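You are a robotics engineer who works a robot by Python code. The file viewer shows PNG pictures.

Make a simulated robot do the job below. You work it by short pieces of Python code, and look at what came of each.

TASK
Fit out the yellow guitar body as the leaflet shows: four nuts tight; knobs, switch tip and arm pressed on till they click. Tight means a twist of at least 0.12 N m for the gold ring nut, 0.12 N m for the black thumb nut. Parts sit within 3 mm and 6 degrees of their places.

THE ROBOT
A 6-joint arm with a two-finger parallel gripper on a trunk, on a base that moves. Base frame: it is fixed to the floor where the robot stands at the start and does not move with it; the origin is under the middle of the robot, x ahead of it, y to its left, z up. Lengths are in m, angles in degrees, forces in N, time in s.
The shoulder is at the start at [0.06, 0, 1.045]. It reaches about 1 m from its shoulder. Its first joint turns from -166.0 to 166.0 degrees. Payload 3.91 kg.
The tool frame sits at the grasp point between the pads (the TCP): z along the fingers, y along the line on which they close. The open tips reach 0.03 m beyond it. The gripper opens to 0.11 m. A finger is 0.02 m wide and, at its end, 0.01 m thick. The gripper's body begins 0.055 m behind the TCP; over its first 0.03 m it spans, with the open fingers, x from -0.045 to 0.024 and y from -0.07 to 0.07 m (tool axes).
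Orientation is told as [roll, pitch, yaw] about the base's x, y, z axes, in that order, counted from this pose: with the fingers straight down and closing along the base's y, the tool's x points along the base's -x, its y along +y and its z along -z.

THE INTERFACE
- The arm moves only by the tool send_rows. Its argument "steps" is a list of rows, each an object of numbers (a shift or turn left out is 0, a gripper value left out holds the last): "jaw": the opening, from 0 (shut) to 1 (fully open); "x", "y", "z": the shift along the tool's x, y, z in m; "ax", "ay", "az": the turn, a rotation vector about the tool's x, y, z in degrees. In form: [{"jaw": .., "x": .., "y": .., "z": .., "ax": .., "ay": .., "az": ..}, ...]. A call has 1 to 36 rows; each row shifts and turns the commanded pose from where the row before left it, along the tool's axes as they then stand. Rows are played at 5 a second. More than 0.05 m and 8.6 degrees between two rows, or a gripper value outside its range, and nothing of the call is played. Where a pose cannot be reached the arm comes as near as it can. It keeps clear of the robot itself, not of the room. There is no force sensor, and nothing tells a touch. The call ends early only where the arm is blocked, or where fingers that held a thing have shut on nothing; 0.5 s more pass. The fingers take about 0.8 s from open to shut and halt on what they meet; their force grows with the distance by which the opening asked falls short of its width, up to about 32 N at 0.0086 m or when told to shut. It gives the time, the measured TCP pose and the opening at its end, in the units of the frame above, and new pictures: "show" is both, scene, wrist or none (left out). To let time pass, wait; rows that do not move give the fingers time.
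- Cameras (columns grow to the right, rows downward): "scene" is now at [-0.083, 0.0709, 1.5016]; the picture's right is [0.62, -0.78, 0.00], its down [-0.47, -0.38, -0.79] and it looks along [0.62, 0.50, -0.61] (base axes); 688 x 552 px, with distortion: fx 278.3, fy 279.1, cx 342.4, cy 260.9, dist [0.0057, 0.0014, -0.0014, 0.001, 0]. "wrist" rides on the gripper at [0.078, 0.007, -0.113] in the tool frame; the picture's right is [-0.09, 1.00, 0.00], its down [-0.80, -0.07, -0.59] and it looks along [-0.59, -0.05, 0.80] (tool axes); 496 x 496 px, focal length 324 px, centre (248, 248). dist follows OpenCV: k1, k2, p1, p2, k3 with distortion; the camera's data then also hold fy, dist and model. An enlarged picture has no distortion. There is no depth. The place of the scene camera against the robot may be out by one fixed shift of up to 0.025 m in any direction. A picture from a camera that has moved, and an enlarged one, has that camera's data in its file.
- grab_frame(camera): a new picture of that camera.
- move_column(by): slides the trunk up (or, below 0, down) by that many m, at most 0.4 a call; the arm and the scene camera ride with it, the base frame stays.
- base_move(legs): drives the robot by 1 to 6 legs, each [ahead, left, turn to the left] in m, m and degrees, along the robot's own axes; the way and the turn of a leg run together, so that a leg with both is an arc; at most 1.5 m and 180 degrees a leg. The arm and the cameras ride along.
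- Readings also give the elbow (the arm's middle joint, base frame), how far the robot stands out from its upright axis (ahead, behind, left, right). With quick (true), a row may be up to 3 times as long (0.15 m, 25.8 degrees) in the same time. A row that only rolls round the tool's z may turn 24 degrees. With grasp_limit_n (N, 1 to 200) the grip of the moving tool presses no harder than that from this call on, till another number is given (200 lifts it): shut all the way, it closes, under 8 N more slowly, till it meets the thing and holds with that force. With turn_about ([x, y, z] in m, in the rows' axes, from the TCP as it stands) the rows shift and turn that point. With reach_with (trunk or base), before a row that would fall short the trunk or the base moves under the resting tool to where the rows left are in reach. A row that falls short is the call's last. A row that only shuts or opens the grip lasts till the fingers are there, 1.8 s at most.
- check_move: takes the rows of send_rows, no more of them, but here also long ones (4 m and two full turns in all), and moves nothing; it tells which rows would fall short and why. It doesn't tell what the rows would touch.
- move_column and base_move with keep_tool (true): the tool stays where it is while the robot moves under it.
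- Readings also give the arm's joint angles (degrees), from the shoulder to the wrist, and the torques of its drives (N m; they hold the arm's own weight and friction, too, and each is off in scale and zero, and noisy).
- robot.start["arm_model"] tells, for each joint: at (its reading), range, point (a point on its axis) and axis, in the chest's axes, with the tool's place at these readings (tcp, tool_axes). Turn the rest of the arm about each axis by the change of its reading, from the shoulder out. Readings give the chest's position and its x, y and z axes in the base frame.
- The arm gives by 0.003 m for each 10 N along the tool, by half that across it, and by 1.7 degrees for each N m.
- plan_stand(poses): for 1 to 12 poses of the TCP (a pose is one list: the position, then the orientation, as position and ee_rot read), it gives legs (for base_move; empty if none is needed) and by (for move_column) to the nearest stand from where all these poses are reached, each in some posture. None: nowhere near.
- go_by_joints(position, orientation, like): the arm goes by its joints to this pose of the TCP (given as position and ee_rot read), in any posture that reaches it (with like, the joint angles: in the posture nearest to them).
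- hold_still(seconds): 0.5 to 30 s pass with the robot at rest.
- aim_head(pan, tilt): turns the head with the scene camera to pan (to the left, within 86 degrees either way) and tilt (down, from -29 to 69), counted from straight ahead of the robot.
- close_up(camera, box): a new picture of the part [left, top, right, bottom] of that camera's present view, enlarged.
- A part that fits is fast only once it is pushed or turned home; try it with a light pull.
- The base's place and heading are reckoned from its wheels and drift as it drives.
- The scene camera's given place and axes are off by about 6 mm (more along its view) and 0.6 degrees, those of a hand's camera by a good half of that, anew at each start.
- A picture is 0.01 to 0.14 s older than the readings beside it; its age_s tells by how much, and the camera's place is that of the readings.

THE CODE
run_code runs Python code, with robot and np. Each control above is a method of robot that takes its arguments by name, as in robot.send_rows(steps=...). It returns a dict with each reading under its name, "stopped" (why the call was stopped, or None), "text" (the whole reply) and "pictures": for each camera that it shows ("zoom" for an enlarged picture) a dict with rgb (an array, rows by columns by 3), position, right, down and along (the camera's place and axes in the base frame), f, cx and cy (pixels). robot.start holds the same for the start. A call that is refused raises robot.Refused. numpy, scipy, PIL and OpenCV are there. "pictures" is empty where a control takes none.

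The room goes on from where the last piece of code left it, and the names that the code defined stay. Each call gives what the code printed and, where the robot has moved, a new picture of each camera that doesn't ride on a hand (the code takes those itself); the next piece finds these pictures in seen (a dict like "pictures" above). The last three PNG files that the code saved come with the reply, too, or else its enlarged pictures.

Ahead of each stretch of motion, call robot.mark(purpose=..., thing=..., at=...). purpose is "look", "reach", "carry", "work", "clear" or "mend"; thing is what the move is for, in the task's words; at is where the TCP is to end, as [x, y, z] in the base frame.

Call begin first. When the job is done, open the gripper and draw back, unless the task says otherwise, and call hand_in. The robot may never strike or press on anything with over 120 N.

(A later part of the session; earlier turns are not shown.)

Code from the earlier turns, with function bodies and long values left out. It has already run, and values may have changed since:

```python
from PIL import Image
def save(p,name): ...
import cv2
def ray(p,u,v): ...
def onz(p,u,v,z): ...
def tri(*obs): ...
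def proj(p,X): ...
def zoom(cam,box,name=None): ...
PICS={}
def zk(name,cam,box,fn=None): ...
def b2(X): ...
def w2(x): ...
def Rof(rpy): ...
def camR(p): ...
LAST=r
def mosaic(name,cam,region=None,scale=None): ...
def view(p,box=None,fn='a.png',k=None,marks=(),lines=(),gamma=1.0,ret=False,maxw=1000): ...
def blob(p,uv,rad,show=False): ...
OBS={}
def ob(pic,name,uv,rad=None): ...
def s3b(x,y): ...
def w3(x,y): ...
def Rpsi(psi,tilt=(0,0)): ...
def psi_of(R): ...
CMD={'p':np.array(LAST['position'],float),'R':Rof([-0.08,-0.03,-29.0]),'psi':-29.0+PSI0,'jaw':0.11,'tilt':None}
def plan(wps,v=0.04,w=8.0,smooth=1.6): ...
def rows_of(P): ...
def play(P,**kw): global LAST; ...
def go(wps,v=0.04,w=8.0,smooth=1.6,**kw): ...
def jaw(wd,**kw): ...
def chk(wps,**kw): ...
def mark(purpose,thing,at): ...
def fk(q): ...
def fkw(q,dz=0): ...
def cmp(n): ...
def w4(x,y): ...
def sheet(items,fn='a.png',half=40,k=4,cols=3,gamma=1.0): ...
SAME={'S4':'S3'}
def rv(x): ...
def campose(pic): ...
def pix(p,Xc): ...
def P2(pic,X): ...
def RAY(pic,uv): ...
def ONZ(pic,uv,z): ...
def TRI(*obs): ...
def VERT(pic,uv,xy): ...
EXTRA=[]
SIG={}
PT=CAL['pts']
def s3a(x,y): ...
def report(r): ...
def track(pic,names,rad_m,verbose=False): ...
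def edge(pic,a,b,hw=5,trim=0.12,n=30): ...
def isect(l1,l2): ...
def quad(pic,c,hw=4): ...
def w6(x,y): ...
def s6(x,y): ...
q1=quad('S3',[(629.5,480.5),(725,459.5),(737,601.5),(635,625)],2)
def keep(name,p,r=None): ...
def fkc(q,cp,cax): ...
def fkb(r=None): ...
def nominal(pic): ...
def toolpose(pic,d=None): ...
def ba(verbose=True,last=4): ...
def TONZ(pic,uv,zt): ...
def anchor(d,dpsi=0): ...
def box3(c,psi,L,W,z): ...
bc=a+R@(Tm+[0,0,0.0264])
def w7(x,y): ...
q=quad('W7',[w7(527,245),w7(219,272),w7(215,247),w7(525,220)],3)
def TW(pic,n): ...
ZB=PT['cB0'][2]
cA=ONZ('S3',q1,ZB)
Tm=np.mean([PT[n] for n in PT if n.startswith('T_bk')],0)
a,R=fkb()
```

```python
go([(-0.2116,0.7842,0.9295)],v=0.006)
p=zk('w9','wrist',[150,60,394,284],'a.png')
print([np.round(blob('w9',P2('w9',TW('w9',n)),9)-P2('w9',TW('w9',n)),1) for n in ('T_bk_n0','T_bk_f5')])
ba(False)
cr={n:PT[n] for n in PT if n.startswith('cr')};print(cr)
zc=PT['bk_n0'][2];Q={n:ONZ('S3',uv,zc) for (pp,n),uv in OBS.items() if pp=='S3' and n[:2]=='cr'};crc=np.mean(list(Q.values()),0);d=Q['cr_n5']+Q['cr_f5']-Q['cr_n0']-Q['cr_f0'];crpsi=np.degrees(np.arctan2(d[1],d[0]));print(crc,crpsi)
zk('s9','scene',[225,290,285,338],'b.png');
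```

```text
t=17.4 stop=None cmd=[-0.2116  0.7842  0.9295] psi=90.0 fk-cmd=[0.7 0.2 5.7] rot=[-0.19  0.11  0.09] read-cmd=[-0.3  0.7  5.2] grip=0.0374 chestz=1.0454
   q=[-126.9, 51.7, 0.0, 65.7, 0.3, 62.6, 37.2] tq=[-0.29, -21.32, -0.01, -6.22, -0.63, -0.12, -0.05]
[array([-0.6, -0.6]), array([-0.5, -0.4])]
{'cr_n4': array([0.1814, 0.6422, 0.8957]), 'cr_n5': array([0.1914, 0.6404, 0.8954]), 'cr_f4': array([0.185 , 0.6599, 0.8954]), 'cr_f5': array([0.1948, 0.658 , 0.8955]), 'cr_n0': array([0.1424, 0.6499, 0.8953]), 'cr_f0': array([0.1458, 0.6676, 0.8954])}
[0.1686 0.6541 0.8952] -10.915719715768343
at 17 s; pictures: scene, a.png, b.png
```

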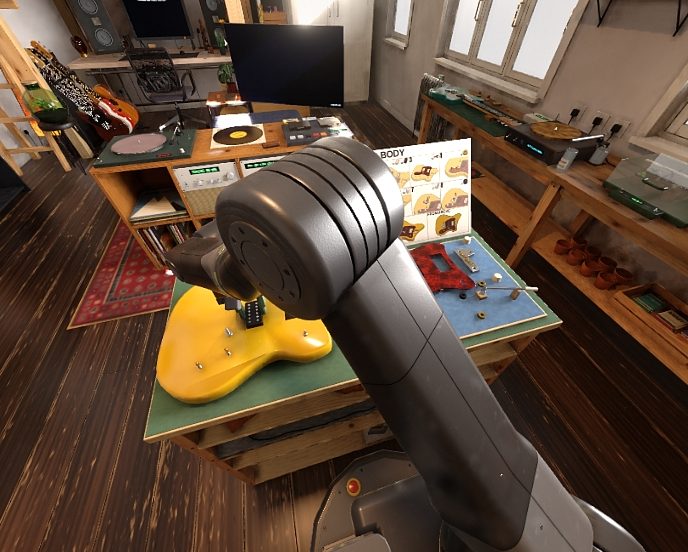

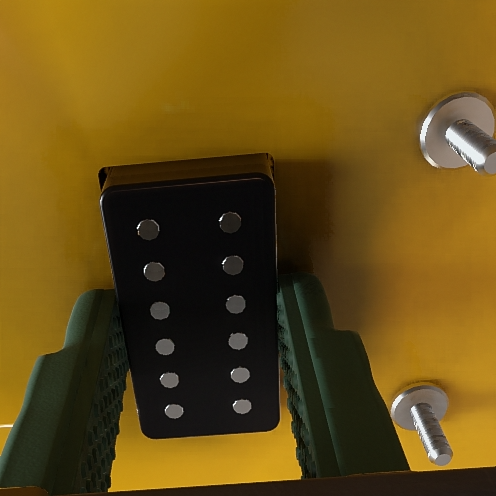

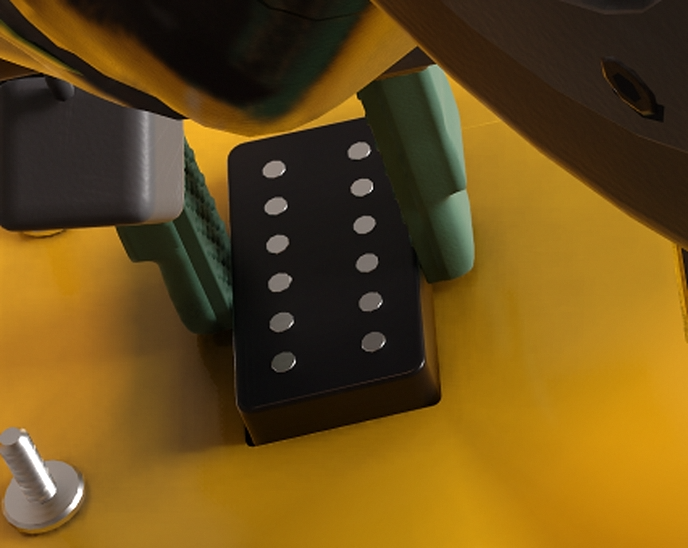

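```python
def release(wd,dz=0.0,**kw):
    s=np.r_[b2(CMD['p']),CMD['psi'],CMD['jaw'],CMD['tilt']];P=[]
    if dz: s=s.copy();s[2]+=dz;P.append(s)
    s=s.copy();s[4]=wd;P.append(s);return play(np.array(P),**kw)
mark('clear','black pickup',(-0.2116,0.7842,0.98))
release(0.052,0.003)
mark('reach','cream pickup',(0.1686,0.6541,0.9165))
go([(None,None,0.975,None,None,0.025),(-0.16,0.77,0.995,82),(0.13,0.665,0.985,-5),(0.1686,0.6541,0.95,-10.9),(0.1686,0.6541,0.9165,-10.9,None,0.016)],v=0.045)
mosaic('W10','wrist',[150,0,496,284])
m=track('W10',[n for n in PT if n[:2]=='cr'],0.0024,True)
view('W10',None,'a.png',marks=m)
mosaic('S10','scene',[205,270,319,361]);SAME['S10']='S3';view('S10',None,'b.png')
```

```text
t=18.3 stop=None cmd=[-0.2116  0.7842  0.9325] psi=90.0 fk-cmd=[ 1.6 -0.5  1.8] rot=[-0.24 -0.03  0.14] read-cmd=[1.4 1.5 1.5] grip=0.0512 chestz=1.0452
   q=[-126.9, 51.6, 0.0, 66.0, 0.2, 62.5, 37.2] tq=[-0.03, -25.66, 0.47, -7.03, -0.95, 0.05, -0.04]
t=23.0 stop=None cmd=[0.1686 0.6541 0.9165] psi=-10.9 fk-cmd=[ 1.  -1.4  1.1] rot=[ 0.17  0.23 -0.18] read-cmd=[ 1.   1.7 -0.2] grip=0.0512 chestz=1.0446
   q=[-89.5, 33.3, 0.0, 106.9, 0.4, 39.6, 100.8] tq=[0.1, -16.04, 0.27, -4.91, -0.72, 0.05, -0.13]
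cr_n4 ok [-6.9  6. ] [0.89 1.04] 0.011
cr_n5 ok [-7.1  5.5] [0.88 1.06] 0.013
cr_f4 ok [-7.6  7.9] [0.82 1.07] 0.013
cr_f5 ok [-7.   6.8] [0.81 0.99] 0.013
cr_n0 ok [-9.7 10. ] [0.95 1.06] 0.013
cr_f0 ok [-10.4   9.4] [1.   1.05] 0.011
at 23 s; pictures: scene, a.png, b.png
```

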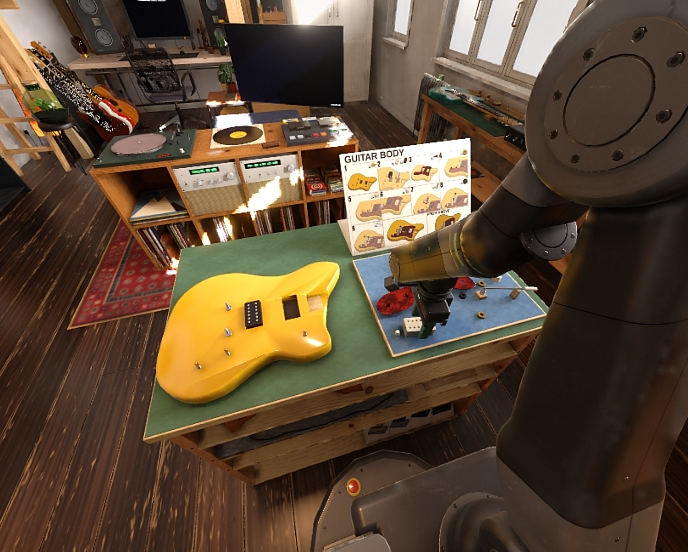

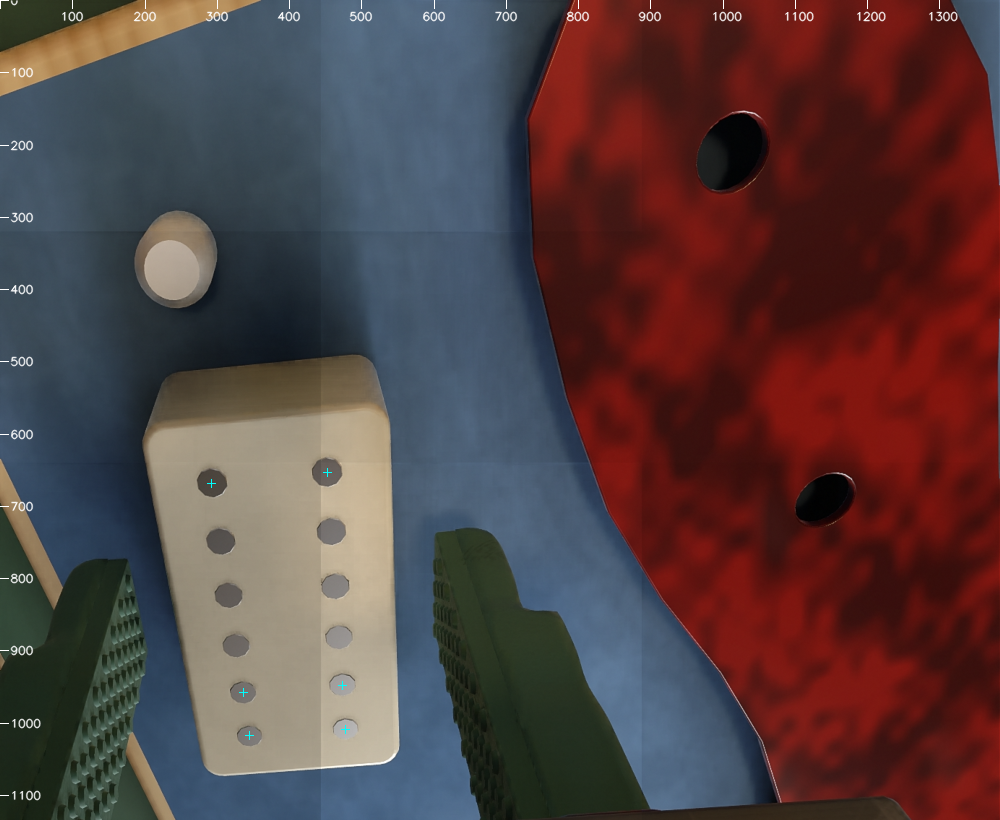

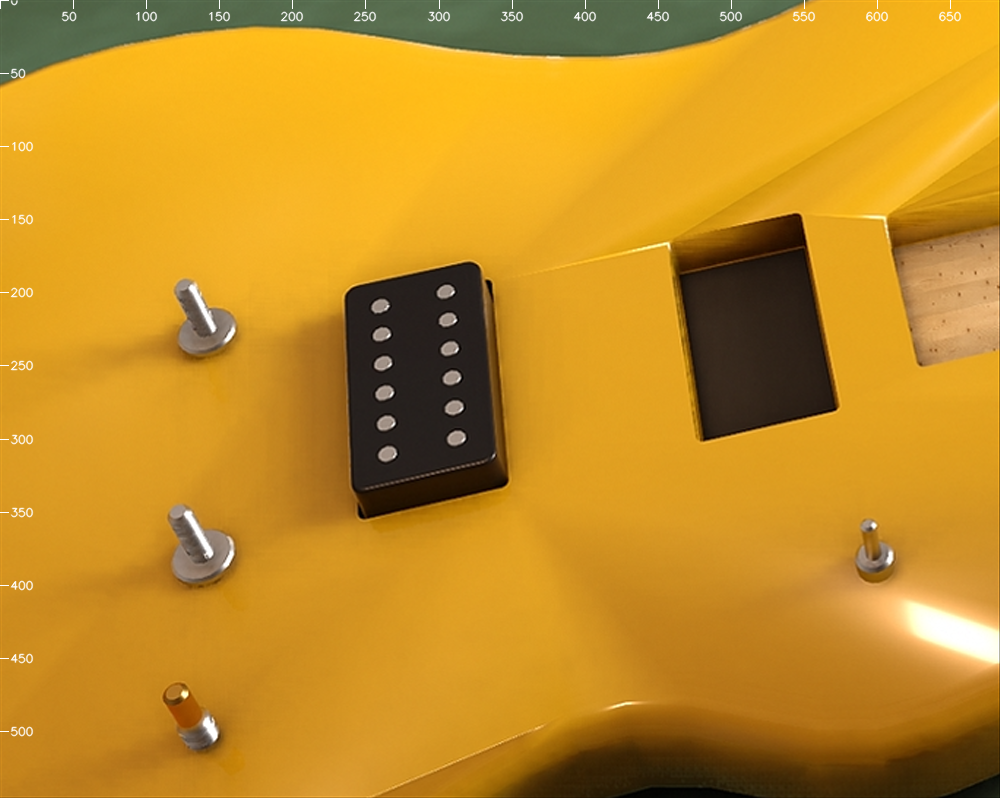

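```python
def w10(x,y): return (x*1.384,y*1.384)
ob('W10','tip',w10(172,270),40);ob('W10','pg_p1',w10(732,152),52);ob('W10','pg_p2',w10(825,499),39)
ob('S3','tip',(1545,637),9);ob('S3','pg_p1',s3b(183,345),10.5);ob('S3','pg_p2',s3b(267,303),10)
for n in ('pg_p1','pg_p2','pg_sw'): SIG[n]=2
jaw(0.0)
assert 0.033<LAST['grip_width']<0.04
cB=np.mean([PT[f'cB{i}'] for i in range(4)],0);print(cB)
off=TONZ('W10',np.array([OBS['W10',n] for n in ('cr_n0','cr_f0','cr_n5','cr_f5')]),0.0222).mean(0);print(off)
mark('carry','cream pickup',(cB[0],cB[1]+off[0],0.935))
go([(None,None,0.965,None,None,0.03),(0.12,0.67,0.995,2),(-0.10,0.775,0.995,84),(cB[0],cB[1]+off[0],0.98,90),(None,None,0.956,90,None,0.015)],v=0.045)
mosaic('W11','wrist',[150,0,496,284])
mosaic('S11','scene',[225,260,339,351]);SAME['S11']='S3';PICS['S11']['with']='W11'
view('W11',None,'a.png');view('S11',None,'b.png')
sheet([(p,OBS[p,n],20 if p=='S3' else 70) for p in ('S3','W10') for n in ('tip','pg_p1','pg_p2')],'c.png',k=3,cols=3)
```

```text
t=24.3 stop=None cmd=[0.1686 0.6541 0.9165] psi=-10.9 fk-cmd=[ 0.9 -1.   1.5] rot=[ 0.07  0.1  -0.23] read-cmd=[-0.6  1.2  0.9] grip=0.0374 chestz=1.0446
   q=[-89.6, 33.3, 0.0, 106.8, 0.2, 39.8, 101.1] tq=[-0.96, -15.63, 0.59, -4.37, -0.56, 0.11, -0.11]
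[-0.1217  0.7811  0.9024]
[ 0.0001 -0.0001  0.0222]
t=28.8 stop=None cmd=[-0.1217  0.7812  0.956 ] psi=90.0 fk-cmd=[0.4 1.3 2.1] rot=[-0.01  0.23 -0.02] read-cmd=[-0.4  3.3  1.9] grip=0.0373 chestz=1.0454
   q=[-119.7, 45.1, 0.0, 74.3, 0.3, 60.4, 30.1] tq=[0.31, -23.67, 0.11, -7.12, -0.98, 0.02, -0.15]
at 29 s; pictures: scene, a.png, b.png, c.png
```

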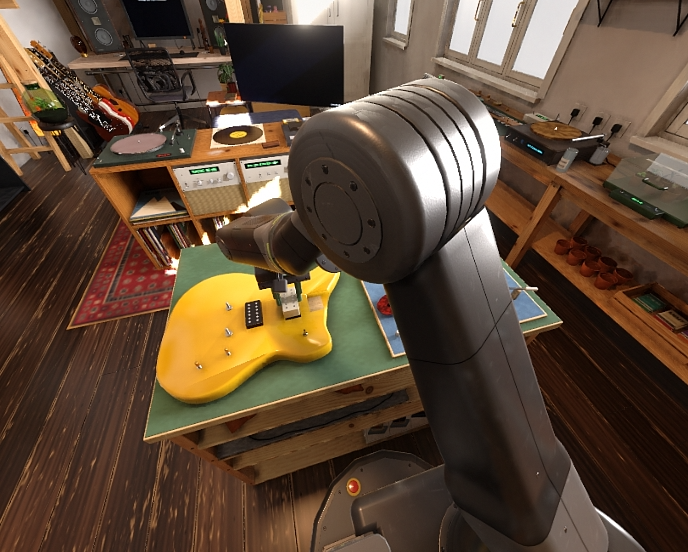

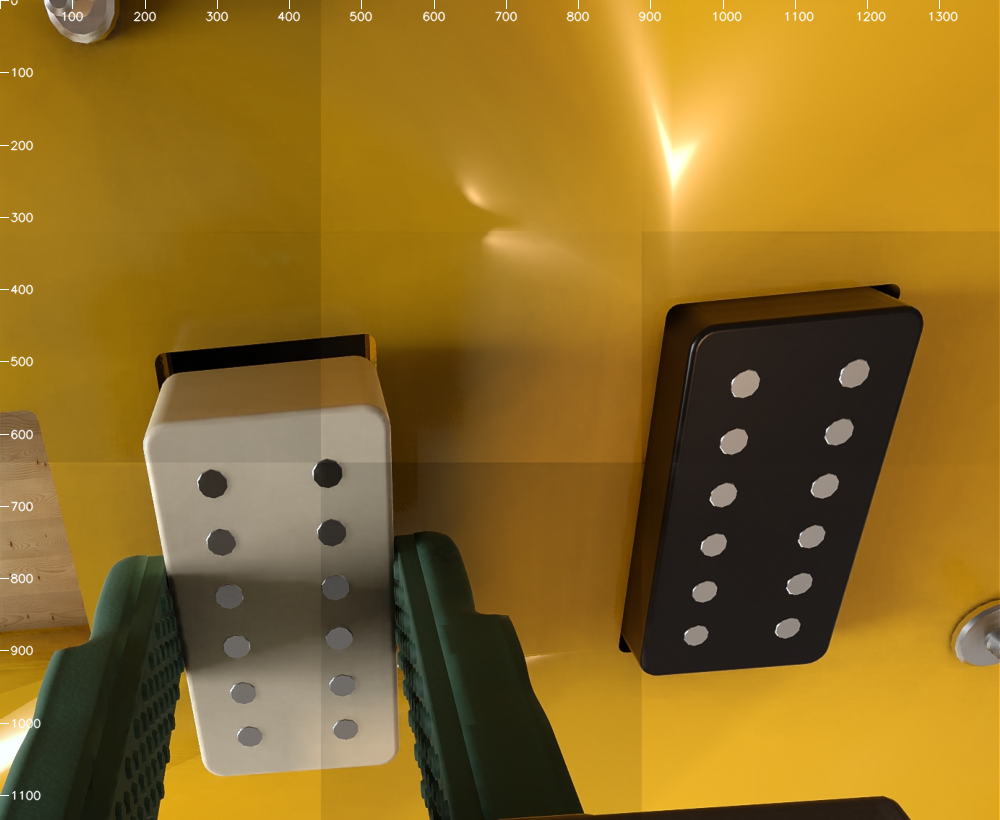

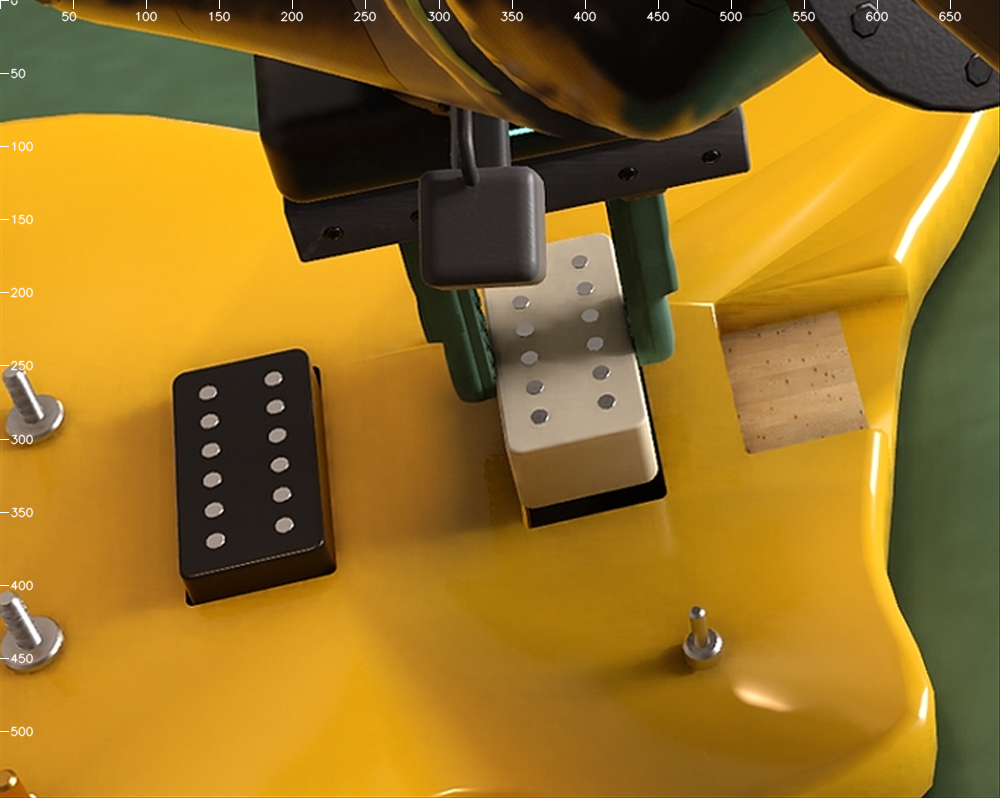

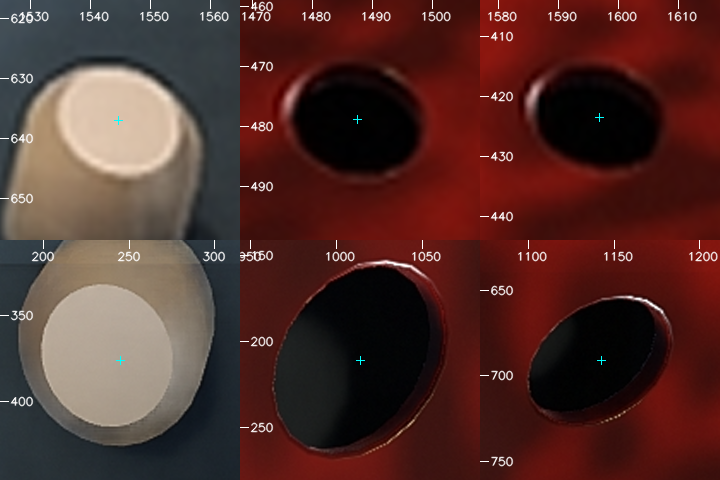

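```python
OBS['W10','tip']=np.array([237.3,373.2])
for i,(x,y) in enumerate([(212.5,484),(221,542),(229.5,596),(237,646),(243,693),(250,736)]): ob('W11',f'T_cr_n{i}',w10(x,y),18)
for i,(x,y) in enumerate([(327.5,473),(331.5,532),(335.5,587),(339.5,638),(342.5,685),(345.5,729)]): ob('W11',f'T_cr_f{i}',w10(x,y),18)
for i,(x,y) in enumerate([(606.5,402),(601,373),(595,344),(590,316),(585,289),(580,262)]): ob('S11',f'T_cr_n{i}',s6(x,y),5.5)
for i,(x,y) in enumerate([(540,417),(535,387),(529.5,358),(525,330),(520.5,302)]): ob('S11',f'T_cr_f{i}',s6(x,y),5.5)
for i,(x,y) in enumerate([(745,384),(734,441),(723,495),(714,545),(705,591),(696,635)]): ob('W11',f'B_n{i}',w10(x,y),18)
for i,(x,y) in enumerate([(854,374),(839,432),(825,486),(812,537),(799.5,584),(788,628)]): ob('W11',f'B_f{i}',w10(x,y),18)
for i,(x,y) in enumerate([(284,525),(282,495),(279.5,465),(277.5,436),(275.5,407),(273.5,378)]): ob('S11',f'B_n{i}',s6(x,y),5.8)
for i,(x,y) in enumerate([(215.5,541),(214,510),(212,480),(210.5,451),(209.5,422),(208,393)]): ob('S11',f'B_f{i}',s6(x,y),5.8)
q=quad('W11',[w10(377,360),w10(159,388),w10(154,354),w10(376,334)],3);print(q)
OBS['W11','cB2']=q[2];OBS['W11','cB3']=q[3];SIG['W11','cB2']=SIG['W11','cB3']=3
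def initT(pic,zt):
    for (pp,n),uv in OBS.items():
        if pp==pic and n.startswith('T_'): PT[n]=TONZ(pic,uv,zt)
initT('W11',0.0222)
EXTRA.append(lambda D:[(np.linalg.norm(D[pre+a]-D[pre+b])-np.linalg.norm(D['bk_'+a]-D['bk_'+b]))/0.00005 for pre in('B_','T_cr_','cr_') for a,b in (('n0','f5'),('f0','n5'))]+[(D['B_'+a][2]-D['B_n0'][2])/0.0001 for a in('f0','f5','n5')])
ba(last=6)
ZB=PT['cB0'][2];cB=np.mean([PT[f'cB{i}'] for i in range(4)],0);print(cB,[PT[f'cB{i}'] for i in range(4)])
a,R=toolpose('W11');Tm=np.mean([PT['T_cr_'+n] for n in('n1','f1','n4','f4')],0);d=R@(PT['T_cr_n5']-PT['T_cr_n0']);print('tool',a,'held',Tm,a+R@Tm,a+R@(Tm+[0,0,0.0264]),np.degrees(np.arctan2(d[1],d[0])))
print('black',np.mean([PT['B_'+n] for n in('n0','f0','n5','f5')],0),ONZ('S3',q1,ZB).mean(0))
for n in ('tip','pg_p1','pg_p2','pg_sw','pot1','pot2','sw'): print(n,PT[n])
```

```text
W11 [np.float64(0.37), np.float64(0.9), np.float64(1.0), np.float64(0.93)]
[[521.3079 500.7222]
 [218.789  536.6481]
 [211.7484 489.288 ]
 [517.6295 460.1776]]
Traceback (most recent call last):
  File "code35", line 18, in <module>
    ba(last=6)
    ~~^^^^^^^^
  File "code27", line 51, in ba
    s=least_squares(res,x0,x_scale=0.001,loss='soft_l1',f_scale=2.0,max_nfev=25);x=s.x
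  File "code27", line 49, in res
    for f in EXTRA: out.append(np.atleast_1d(f(D)))
                                             ~^^^
  File "code35", line 17, in <lambda>
    EXTRA.append(lambda D:[(np.linalg.norm(D[pre+a]-D[pre+b])-np.linalg.norm(D['bk_'+a]-D['bk_'+b]))/0.00005 for pre in('B_','T_cr_','cr_') for a,b in (('n0','f5'),('f0','n5'))]+[(D['B_'+a][2]-D['B_n0'][2])/0.0001 for a in('f0','f5','n5')])
                                                    ~^^^^^^^
KeyError: 'T_cr_f5'
at 29 s; pictures: none, as the robot has not moved
```

```python
EXTRA[-1]=(lambda D:[(np.linalg.norm(D[pre+a]-D[pre+b])-np.linalg.norm(D['bk_'+a]-D['bk_'+b]))/0.00005 for pre in('B_','T_cr_','cr_','C_') for a,b in (('n0','f5'),('f0','n5')) if pre+a in D and pre+b in D]+[(D[pre+a][2]-D['B_n0'][2])/0.0001 for pre in('B_','C_') for a in('f0','f5','n5') if pre+a in D])
OBS['W11','cB3']=np.array([521.,460.])
ba(last=6)
ZB=PT['cB0'][2];cB=np.mean([PT[f'cB{i}'] for i in range(4)],0);print(cB,[PT[f'cB{i}'] for i in range(4)])
a,R=toolpose('W11');Tm=np.mean([PT['T_cr_'+n] for n in('n1','f1','n4','f4')],0);d=R@(PT['T_cr_n5']-PT['T_cr_n0']);print('tool',a,'held',Tm,a+R@Tm,a+R@(Tm+[0,0,0.0264]),np.degrees(np.arctan2(d[1],d[0])))
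print('black',np.mean([PT['B_'+n] for n in('n0','f0','n5','f5')],0),ONZ('S3',q1,ZB).mean(0))
for n in ('tip','pg_p1','pg_p2','pg_sw','pot1','pot2','sw'): print(n,PT[n])
```

```text
cost 68.4 dof 280 he [ 3.72  0.88 -3.75] [ 0.1  -0.19  0.31] sd [0.52 0.28 0.96] [0.07 0.1  0.08] fing [0.0098 0.0008 0.03  ]
  A0 [ -4.44 -15.17 -11.77] [-0.05  0.41  0.22]
  W5 [ 0.04 -0.15  0.24] [-0.   -0.    0.01]
  W6 [0.26 0.27 0.37] [-0.    0.08  0.01]
  W7 [ 0.26 -0.17 -0.41] [-0.01 -0.05 -0.01]
  W10 [-0.4   0.84  0.  ] [ 0.   -0.   -0.01]
  W11 [-0.65 -0.47 -0.36] [-0.01 -0.01  0.01]
[-0.1216  0.7807  0.9035] [array([-0.1411,  0.8164,  0.9035]), array([-0.1018,  0.8162,  0.9035]), array([-0.102 ,  0.745 ,  0.9035]), array([-0.1414,  0.7451,  0.9035])]
tool [-0.1219  0.782   0.9577] held [0.0003 0.     0.0216] [-0.122   0.7817  0.9361] [-0.1221  0.7816  0.9097] 90.17339476766978
black [-0.2114  0.7811  0.9148] [-0.2113  0.781   0.9035]
tip [0.1133 0.6528 0.8875]
pg_p1 [0.1218 0.7322 0.8843]
pg_p2 [0.1796 0.7472 0.8837]
pg_sw [0.3494 0.749  0.8836]
pot1 [-0.3288  0.6796  0.9247]
pot2 [-0.2707  0.6944  0.9247]
sw [-0.1006  0.6956  0.9227]
at 29 s; pictures: none, as the robot has not moved
```

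```python
go([(-0.1214,0.7806,0.952,89.85),(None,None,0.9425)],v=0.005)
a,R=fkb();p=zk('w12','wrist',[150,60,394,284])
sl=[blob('w12',P2('w12',TW('w12',n)),9)-P2('w12',TW('w12',n)) for n in ('T_cr_n0','T_cr_n5')];print(sl)
if a[2]-0.9425<0.0035 and np.abs(sl).max()<2:
    go([(None,None,0.932)],v=0.006)
zk('w13','wrist',[150,60,394,284],'a.png');zk('s13','scene',[265,282,325,330],'b.png');
```

```text
t=30.3 stop=None cmd=[-0.1214  0.7806  0.9425] psi=89.8 fk-cmd=[0.6 1.1 2.4] rot=[-0.01  0.23  0.12] read-cmd=[ 0.6  1.1 -0.7] grip=0.0373 chestz=1.0454
   q=[-119.7, 46.1, 0.0, 75.0, 0.3, 58.7, 30.1] tq=[0.35, -23.42, 0.64, -7.56, -0.93, 0.12, -0.19]
[array([-0.2789, -0.6316]), array([-0.43 , -0.398])]
t=31.2 stop=None cmd=[-0.1214  0.7806  0.932 ] psi=89.8 fk-cmd=[ 1.3 -0.   3.8] rot=[-0.09  0.18  0.02] read-cmd=[0.4 1.6 3.3] grip=0.0373 chestz=1.0455
   q=[-119.7, 46.8, 0.0, 75.5, 0.3, 57.6, 30.2] tq=[-0.61, -20.84, 0.16, -6.04, -0.66, 0.15, -0.09]
at 31 s; pictures: scene, a.png, b.png
```

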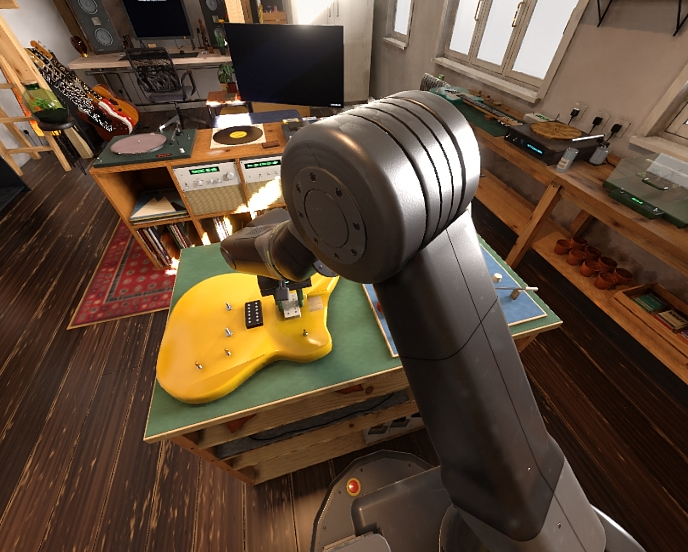

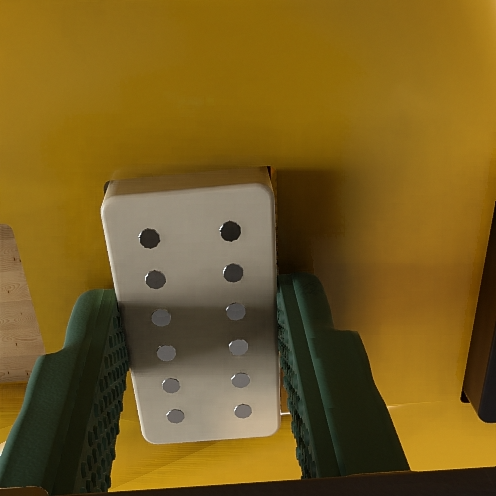

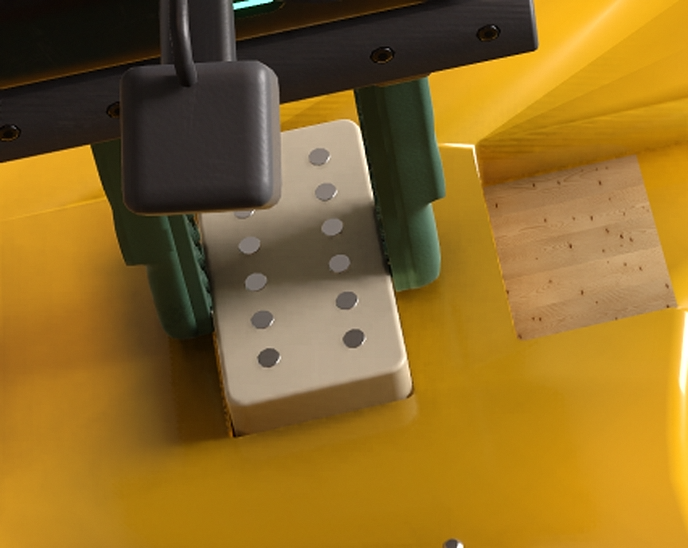

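```python
def ortho(pic,u0,u1,n0,n1,z,res=0.0003,name=None):
    us=np.arange(u0,u1,res);ns=np.arange(n1,n0,-res);G=np.stack(np.broadcast_arrays(us[None,:],ns[:,None],z),-1)
    uv=P2(pic,G).astype(np.float32);im=cv2.remap(PICS[pic]['rgb'],uv[...,0],uv[...,1],cv2.INTER_CUBIC)
    return dict(rgb=im,u0=u0,n1=n1,res=res)
def oview(o,fn='a.png',lines=(),marks=(),gamma=1,step=0.02):
    im=np.ascontiguousarray((255*(o['rgb']/255.)**gamma).astype(np.uint8));H,W=im.shape[:2];f=lambda P:np.c_[(np.array(P)[:,0]-o['u0'])/o['res'],(o['n1']-np.array(P)[:,1])/o['res']]
    for u in np.arange(np.ceil(o['u0']/step)*step,o['u0']+W*o['res'],step):
        x=int(round((u-o['u0'])/o['res']));cv2.line(im,(x,0),(x,8),(255,255,255));cv2.putText(im,'%d'%round(u*1000),(x-12,20),0,0.38,(255,255,255),1,cv2.LINE_AA)
    for n in np.arange(np.floor(o['n1']/step)*step,o['n1']-H*o['res'],-step):
        y=int(round((o['n1']-n)/o['res']));cv2.line(im,(0,y),(8,y),(255,255,255));cv2.putText(im,'%d'%round(n*1000),(10,y+4),0,0.38,(255,255,255),1,cv2.LINE_AA)
    for l in lines: cv2.polylines(im,[(f(l)*16).round().astype(np.int32)],False,(0,255,255),1,cv2.LINE_AA,4)
    for m in marks: cv2.drawMarker(im,tuple(int(x) for x in f([m])[0].round()),(0,255,0),cv2.MARKER_CROSS,11,1)
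    Image.fromarray(im).save(fn)
o=ortho('S3',0.08,0.40,0.68,0.95,0.8838,0.0003)
im=o['rgb'].astype(int);m=((im[...,0]>im[...,2]*1.6+6)&(im[...,0]>im[...,1]*1.9)).astype(np.uint8)
m=cv2.morphologyEx(m,cv2.MORPH_CLOSE,np.ones((7,7)));nl,lab,st,ce=cv2.connectedComponentsWithStats(m);i=1+st[1:,4].argmax()
com=np.array([o['u0']+ce[i,0]*o['res'],o['n1']-ce[i,1]*o['res']]);print('com',com,'area',st[i,4]*o['res']**2)
cs,_=cv2.findContours((lab==i).astype(np.uint8),cv2.RETR_CCOMP,cv2.CHAIN_APPROX_NONE)
PGC=[np.c_[o['u0']+c[:,0,0]*o['res'],o['n1']-c[:,0,1]*o['res']] for c in cs if len(c)>40]
oview(o,lines=PGC,marks=[com],gamma=0.7)
for c in PGC: print(c.min(0),c.max(0),c.max(0)-c.min(0))
```

```text
com [0.262  0.8009] area 0.029635289999999995
[0.0896 0.7037] [0.3791 0.9197] [0.2895 0.216 ]
[0.1175 0.7283] [0.1256 0.7364] [0.0081 0.0081]
[0.1757 0.743 ] [0.1832 0.7511] [0.0075 0.0081]
[0.3434 0.743 ] [0.3539 0.7538] [0.0105 0.0108]
[0.308  0.7982] [0.3479 0.8696] [0.0399 0.0714]
[0.2183 0.7988] [0.2582 0.8702] [0.0399 0.0714]
at 31 s; pictures: a.png
```

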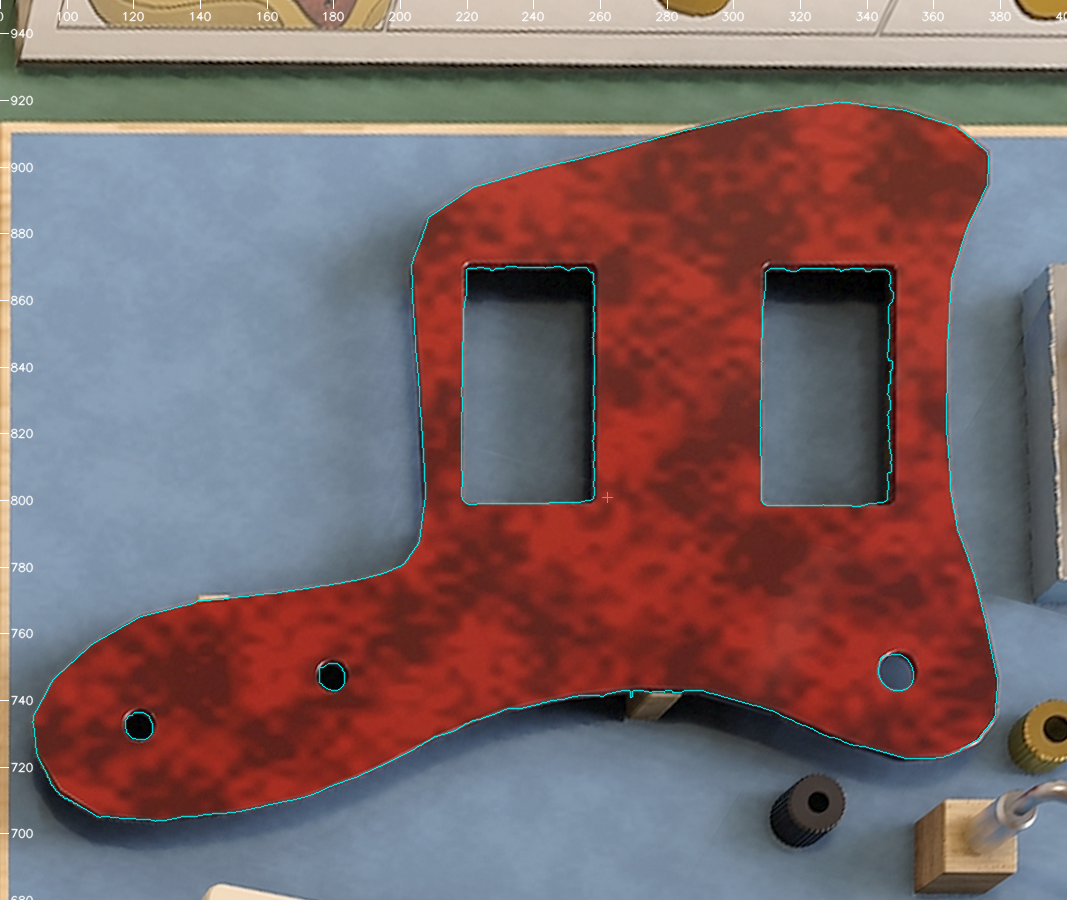

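```python
mark('clear','cream pickup',(-0.1214,0.7806,0.975))
release(0.052,0.002)
mark('reach','pickguard',(0.2832,0.8125,0.909))
go([(None,None,0.965,None,0.056,0.025),(-0.08,0.785,0.98,90,0.064),(0.25,0.81,0.965,89.6),(0.2828,0.8125,0.945,89.6),(None,None,0.922,None,None,0.016)],v=0.045)
mosaic('W14','wrist',[0,0,496,290])
mosaic('S14','scene',[180,270,490,385]);SAME['S14']='S3';PICS['S14']['with']='W14'
view('W14',None,'a.png');view('S14',[0,0,930,690],'b.png');view('S14',[1100,0,1860,400],'c.png')
```

```text
t=32.1 stop=None cmd=[-0.1214  0.7806  0.934 ] psi=89.8 fk-cmd=[ 0.8 -0.4  1.7] rot=[-0.14  0.05  0.07] read-cmd=[0.1 1.2 1.4] grip=0.0514 chestz=1.0454
   q=[-119.8, 46.8, 0.0, 75.5, 0.2, 57.7, 30.3] tq=[0.11, -23.59, 0.43, -7.02, -0.82, 0.09, -0.19]
t=36.1 stop=None cmd=[0.2828 0.8125 0.922 ] psi=89.6 fk-cmd=[ 0.7  0.9 -0.9] rot=[ 0.05  0.05 -0.12] read-cmd=[-0.5  1.3  1.1] grip=0.0633 chestz=1.044
   q=[-77.9, 49.2, 0.0, 73.4, 0.1, 57.3, -11.1] tq=[0.62, -24.74, 0.24, -6.98, -0.95, 0.07, -0.11]
at 36 s; pictures: scene, a.png, b.png, c.png
```

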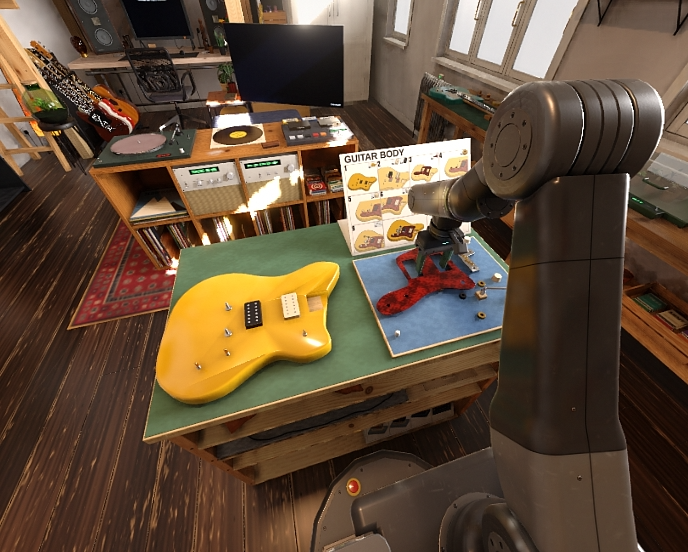

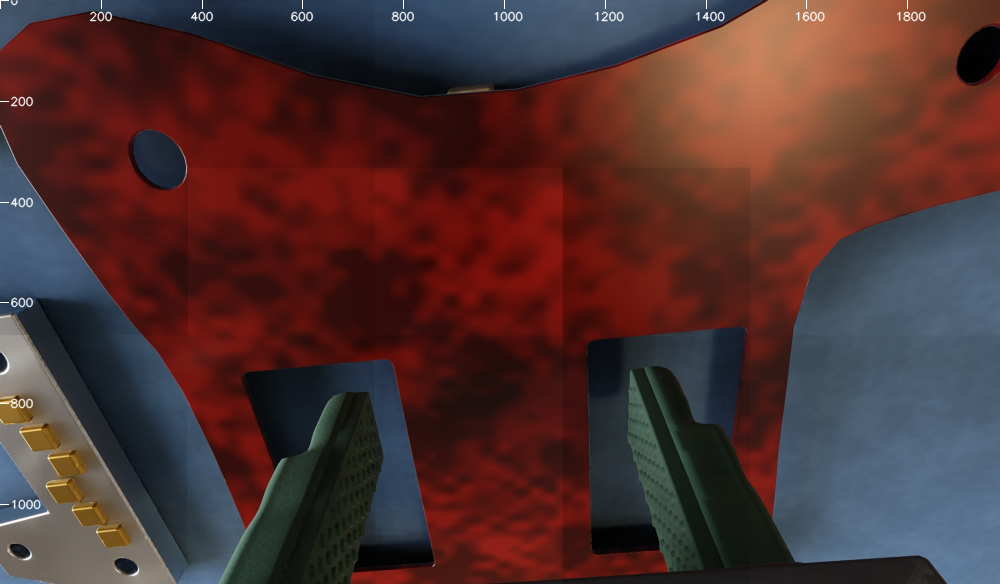

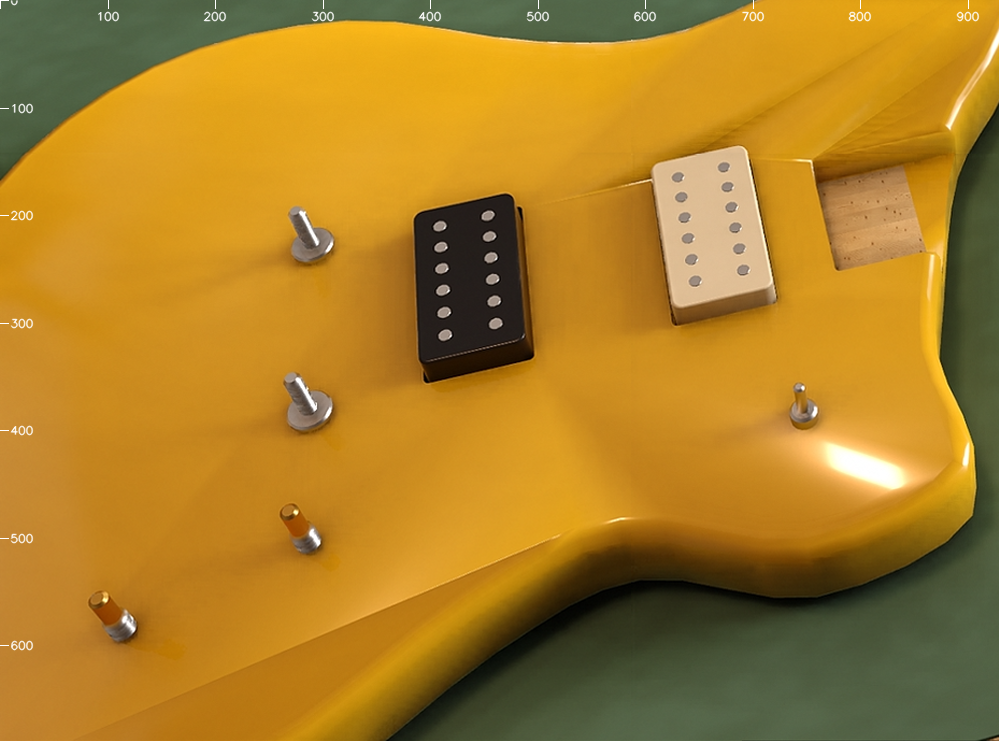

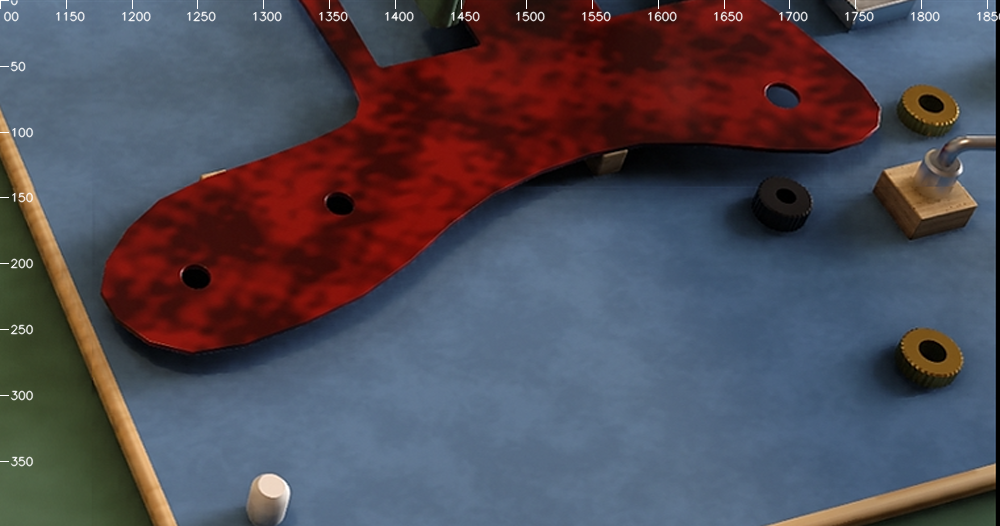

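```python
def circ(pic,X,r,n=48):
    t=np.linspace(0,2*np.pi,n+1);return P2(pic,np.array(X)+r*np.c_[np.cos(t),np.sin(t),0*t])
def disc(pic,X,r,band=0.35,verbose=False):
    """centre of a level circle near X (radius about r) found in a rectified patch; returns pixel, centre, radius"""
    im=cv2.GaussianBlur(PICS[pic]['rgb'],(0,0),0.7).astype(np.float32);c=np.array(X,float);H,W=im.shape[:2];rng=np.random.default_rng(0)
    a=np.linspace(0,2*np.pi,72,endpoint=False);e=np.c_[np.cos(a),np.sin(a),0*a]
    for it,bd in enumerate((band,band*0.6,band*0.4)):
        rs=np.linspace(r*(1-bd),r*(1+bd),81);G=c+e[:,None,:]*rs[None,:,None];uv=P2(pic,G).astype(np.float32)
        v=cv2.remap(im,uv[...,0],uv[...,1],cv2.INTER_CUBIC);g=np.linalg.norm(np.gradient(v,axis=1),axis=2);i=g.argmax(1)
        ok=(uv[...,0].min(1)>1)&(uv[...,0].max(1)<W-2)&(uv[...,1].min(1)>1)&(uv[...,1].max(1)<H-2)&(i>1)&(i<79)
        Pp=G[np.arange(72),i][ok,:2];best=None
        def fit(Q):
            s=np.linalg.lstsq(np.c_[2*(Q-c[:2]),np.ones(len(Q))],((Q-c[:2])**2).sum(1),rcond=None)[0];return c[:2]+s[:2],np.sqrt(max(s[2]+s[:2]@s[:2],0))
        for k in range(200):
            cc,rr=fit(Pp[rng.choice(len(Pp),3,replace=False)]);inl=np.abs(np.linalg.norm(Pp-cc,axis=1)-rr)<max(0.025*r,0.00008)
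            if abs(rr/r-1)<0.25 and (best is None or inl.sum()>best.sum()): best=inl
        cc,r=fit(Pp[best]);c=np.r_[cc,c[2]]
    if verbose: print(pic,'shift mm',np.round((c-X)[:2]*1000,2),'r',round(r*1000,2),'inl',best.sum())
    return P2(pic,c),c,r
for n,r_ in (('pg_sw',0.0057),('pg_p2',0.0046),('br_b',0.003),('br_c',0.003)):
    OBS['W14',n]=disc('W14',PT[n],r_,verbose=True)[0]
for pic,n,r_ in (('W10','pg_p1',0.0046),('W10','pg_p2',0.0046),('W4','pg_sw',0.0057),('W3','pg_sw',0.0057)):
    print(disc(pic,ONZ(pic,OBS[pic,n],PT[n][2]),r_,0.2,verbose=True)[0]-OBS[pic,n])
SIG['br_a']=SIG['br_b']=SIG['br_c']=2
wa=quad('S3',P2('S3',box3((0.2383,0.8347),-0.4,0.0405,0.0725,0.8838)[:4]),2);wb=quad('S3',P2('S3',box3((0.3283,0.8342),-0.4,0.0405,0.0725,0.8838)[:4]),2)
wa2=quad('W14',[w6(592,553),w6(587,341),w6(746,326),w6(739,410)],5);wb2=quad('W14',[w6(275,450),w6(243,373),w6(393,359),w6(434,560)],5)
sheet([('W14',OBS['W14',n],70) for n in('pg_sw','pg_p2','br_b','br_c')]+[('S3',x,16) for x in (wa[1],wa[2],wb[1],wb[2])]+[('W14',x) for x in (wa2[1],wa2[2],wb2[1],wb2[2])]+[('S3',wa[0],16),('S3',wb[3],16),('W14',w6(592,554)),('W14',w6(435,566))],k=3.2,cols=4,gamma=0.6)
sheet([('W14',w6(367.5,391.5)),('W14',w6(383,456)),('W14',w6(630,369)),('W14',w6(628,436)),('W6',w6(415,387.5)),('W6',w6(579,373))],'b.png',half=30,k=4.5,cols=3,gamma=0.6)
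```

```text
W14 shift mm [1.03 0.04] r 5.87 inl 56
W14 shift mm [2.32 0.49] r 4.88 inl 34
W14 shift mm [ 0.56 -1.22] r 3.73 inl 43
W14 shift mm [ 0.36 -1.27] r 3.16 inl 45
W10 shift mm [0.05 0.06] r 4.87 inl 56
[0.6749 0.2912]
W10 shift mm [ 0.11 -0.03] r 4.89 inl 59
[-0.2986  0.8848]
W4 shift mm [ 0.28 -0.12] r 5.84 inl 61
[-0.8622  1.1954]
W3 shift mm [ 0.04 -0.01] r 5.8 inl 60
[-0.0869  0.1585]
S3 [np.float64(1.0), np.float64(1.0), np.float64(0.97), np.float64(1.0)]
S3 [np.float64(1.0), np.float64(1.0), np.float64(1.0), np.float64(1.0)]
W14 [np.float64(0.77), np.float64(0.97), np.float64(0.9), np.float64(0.4)]
W14 [np.float64(0.77), np.float64(1.0), np.float64(0.83), np.float64(0.37)]
at 36 s; pictures: a.png, b.png
```

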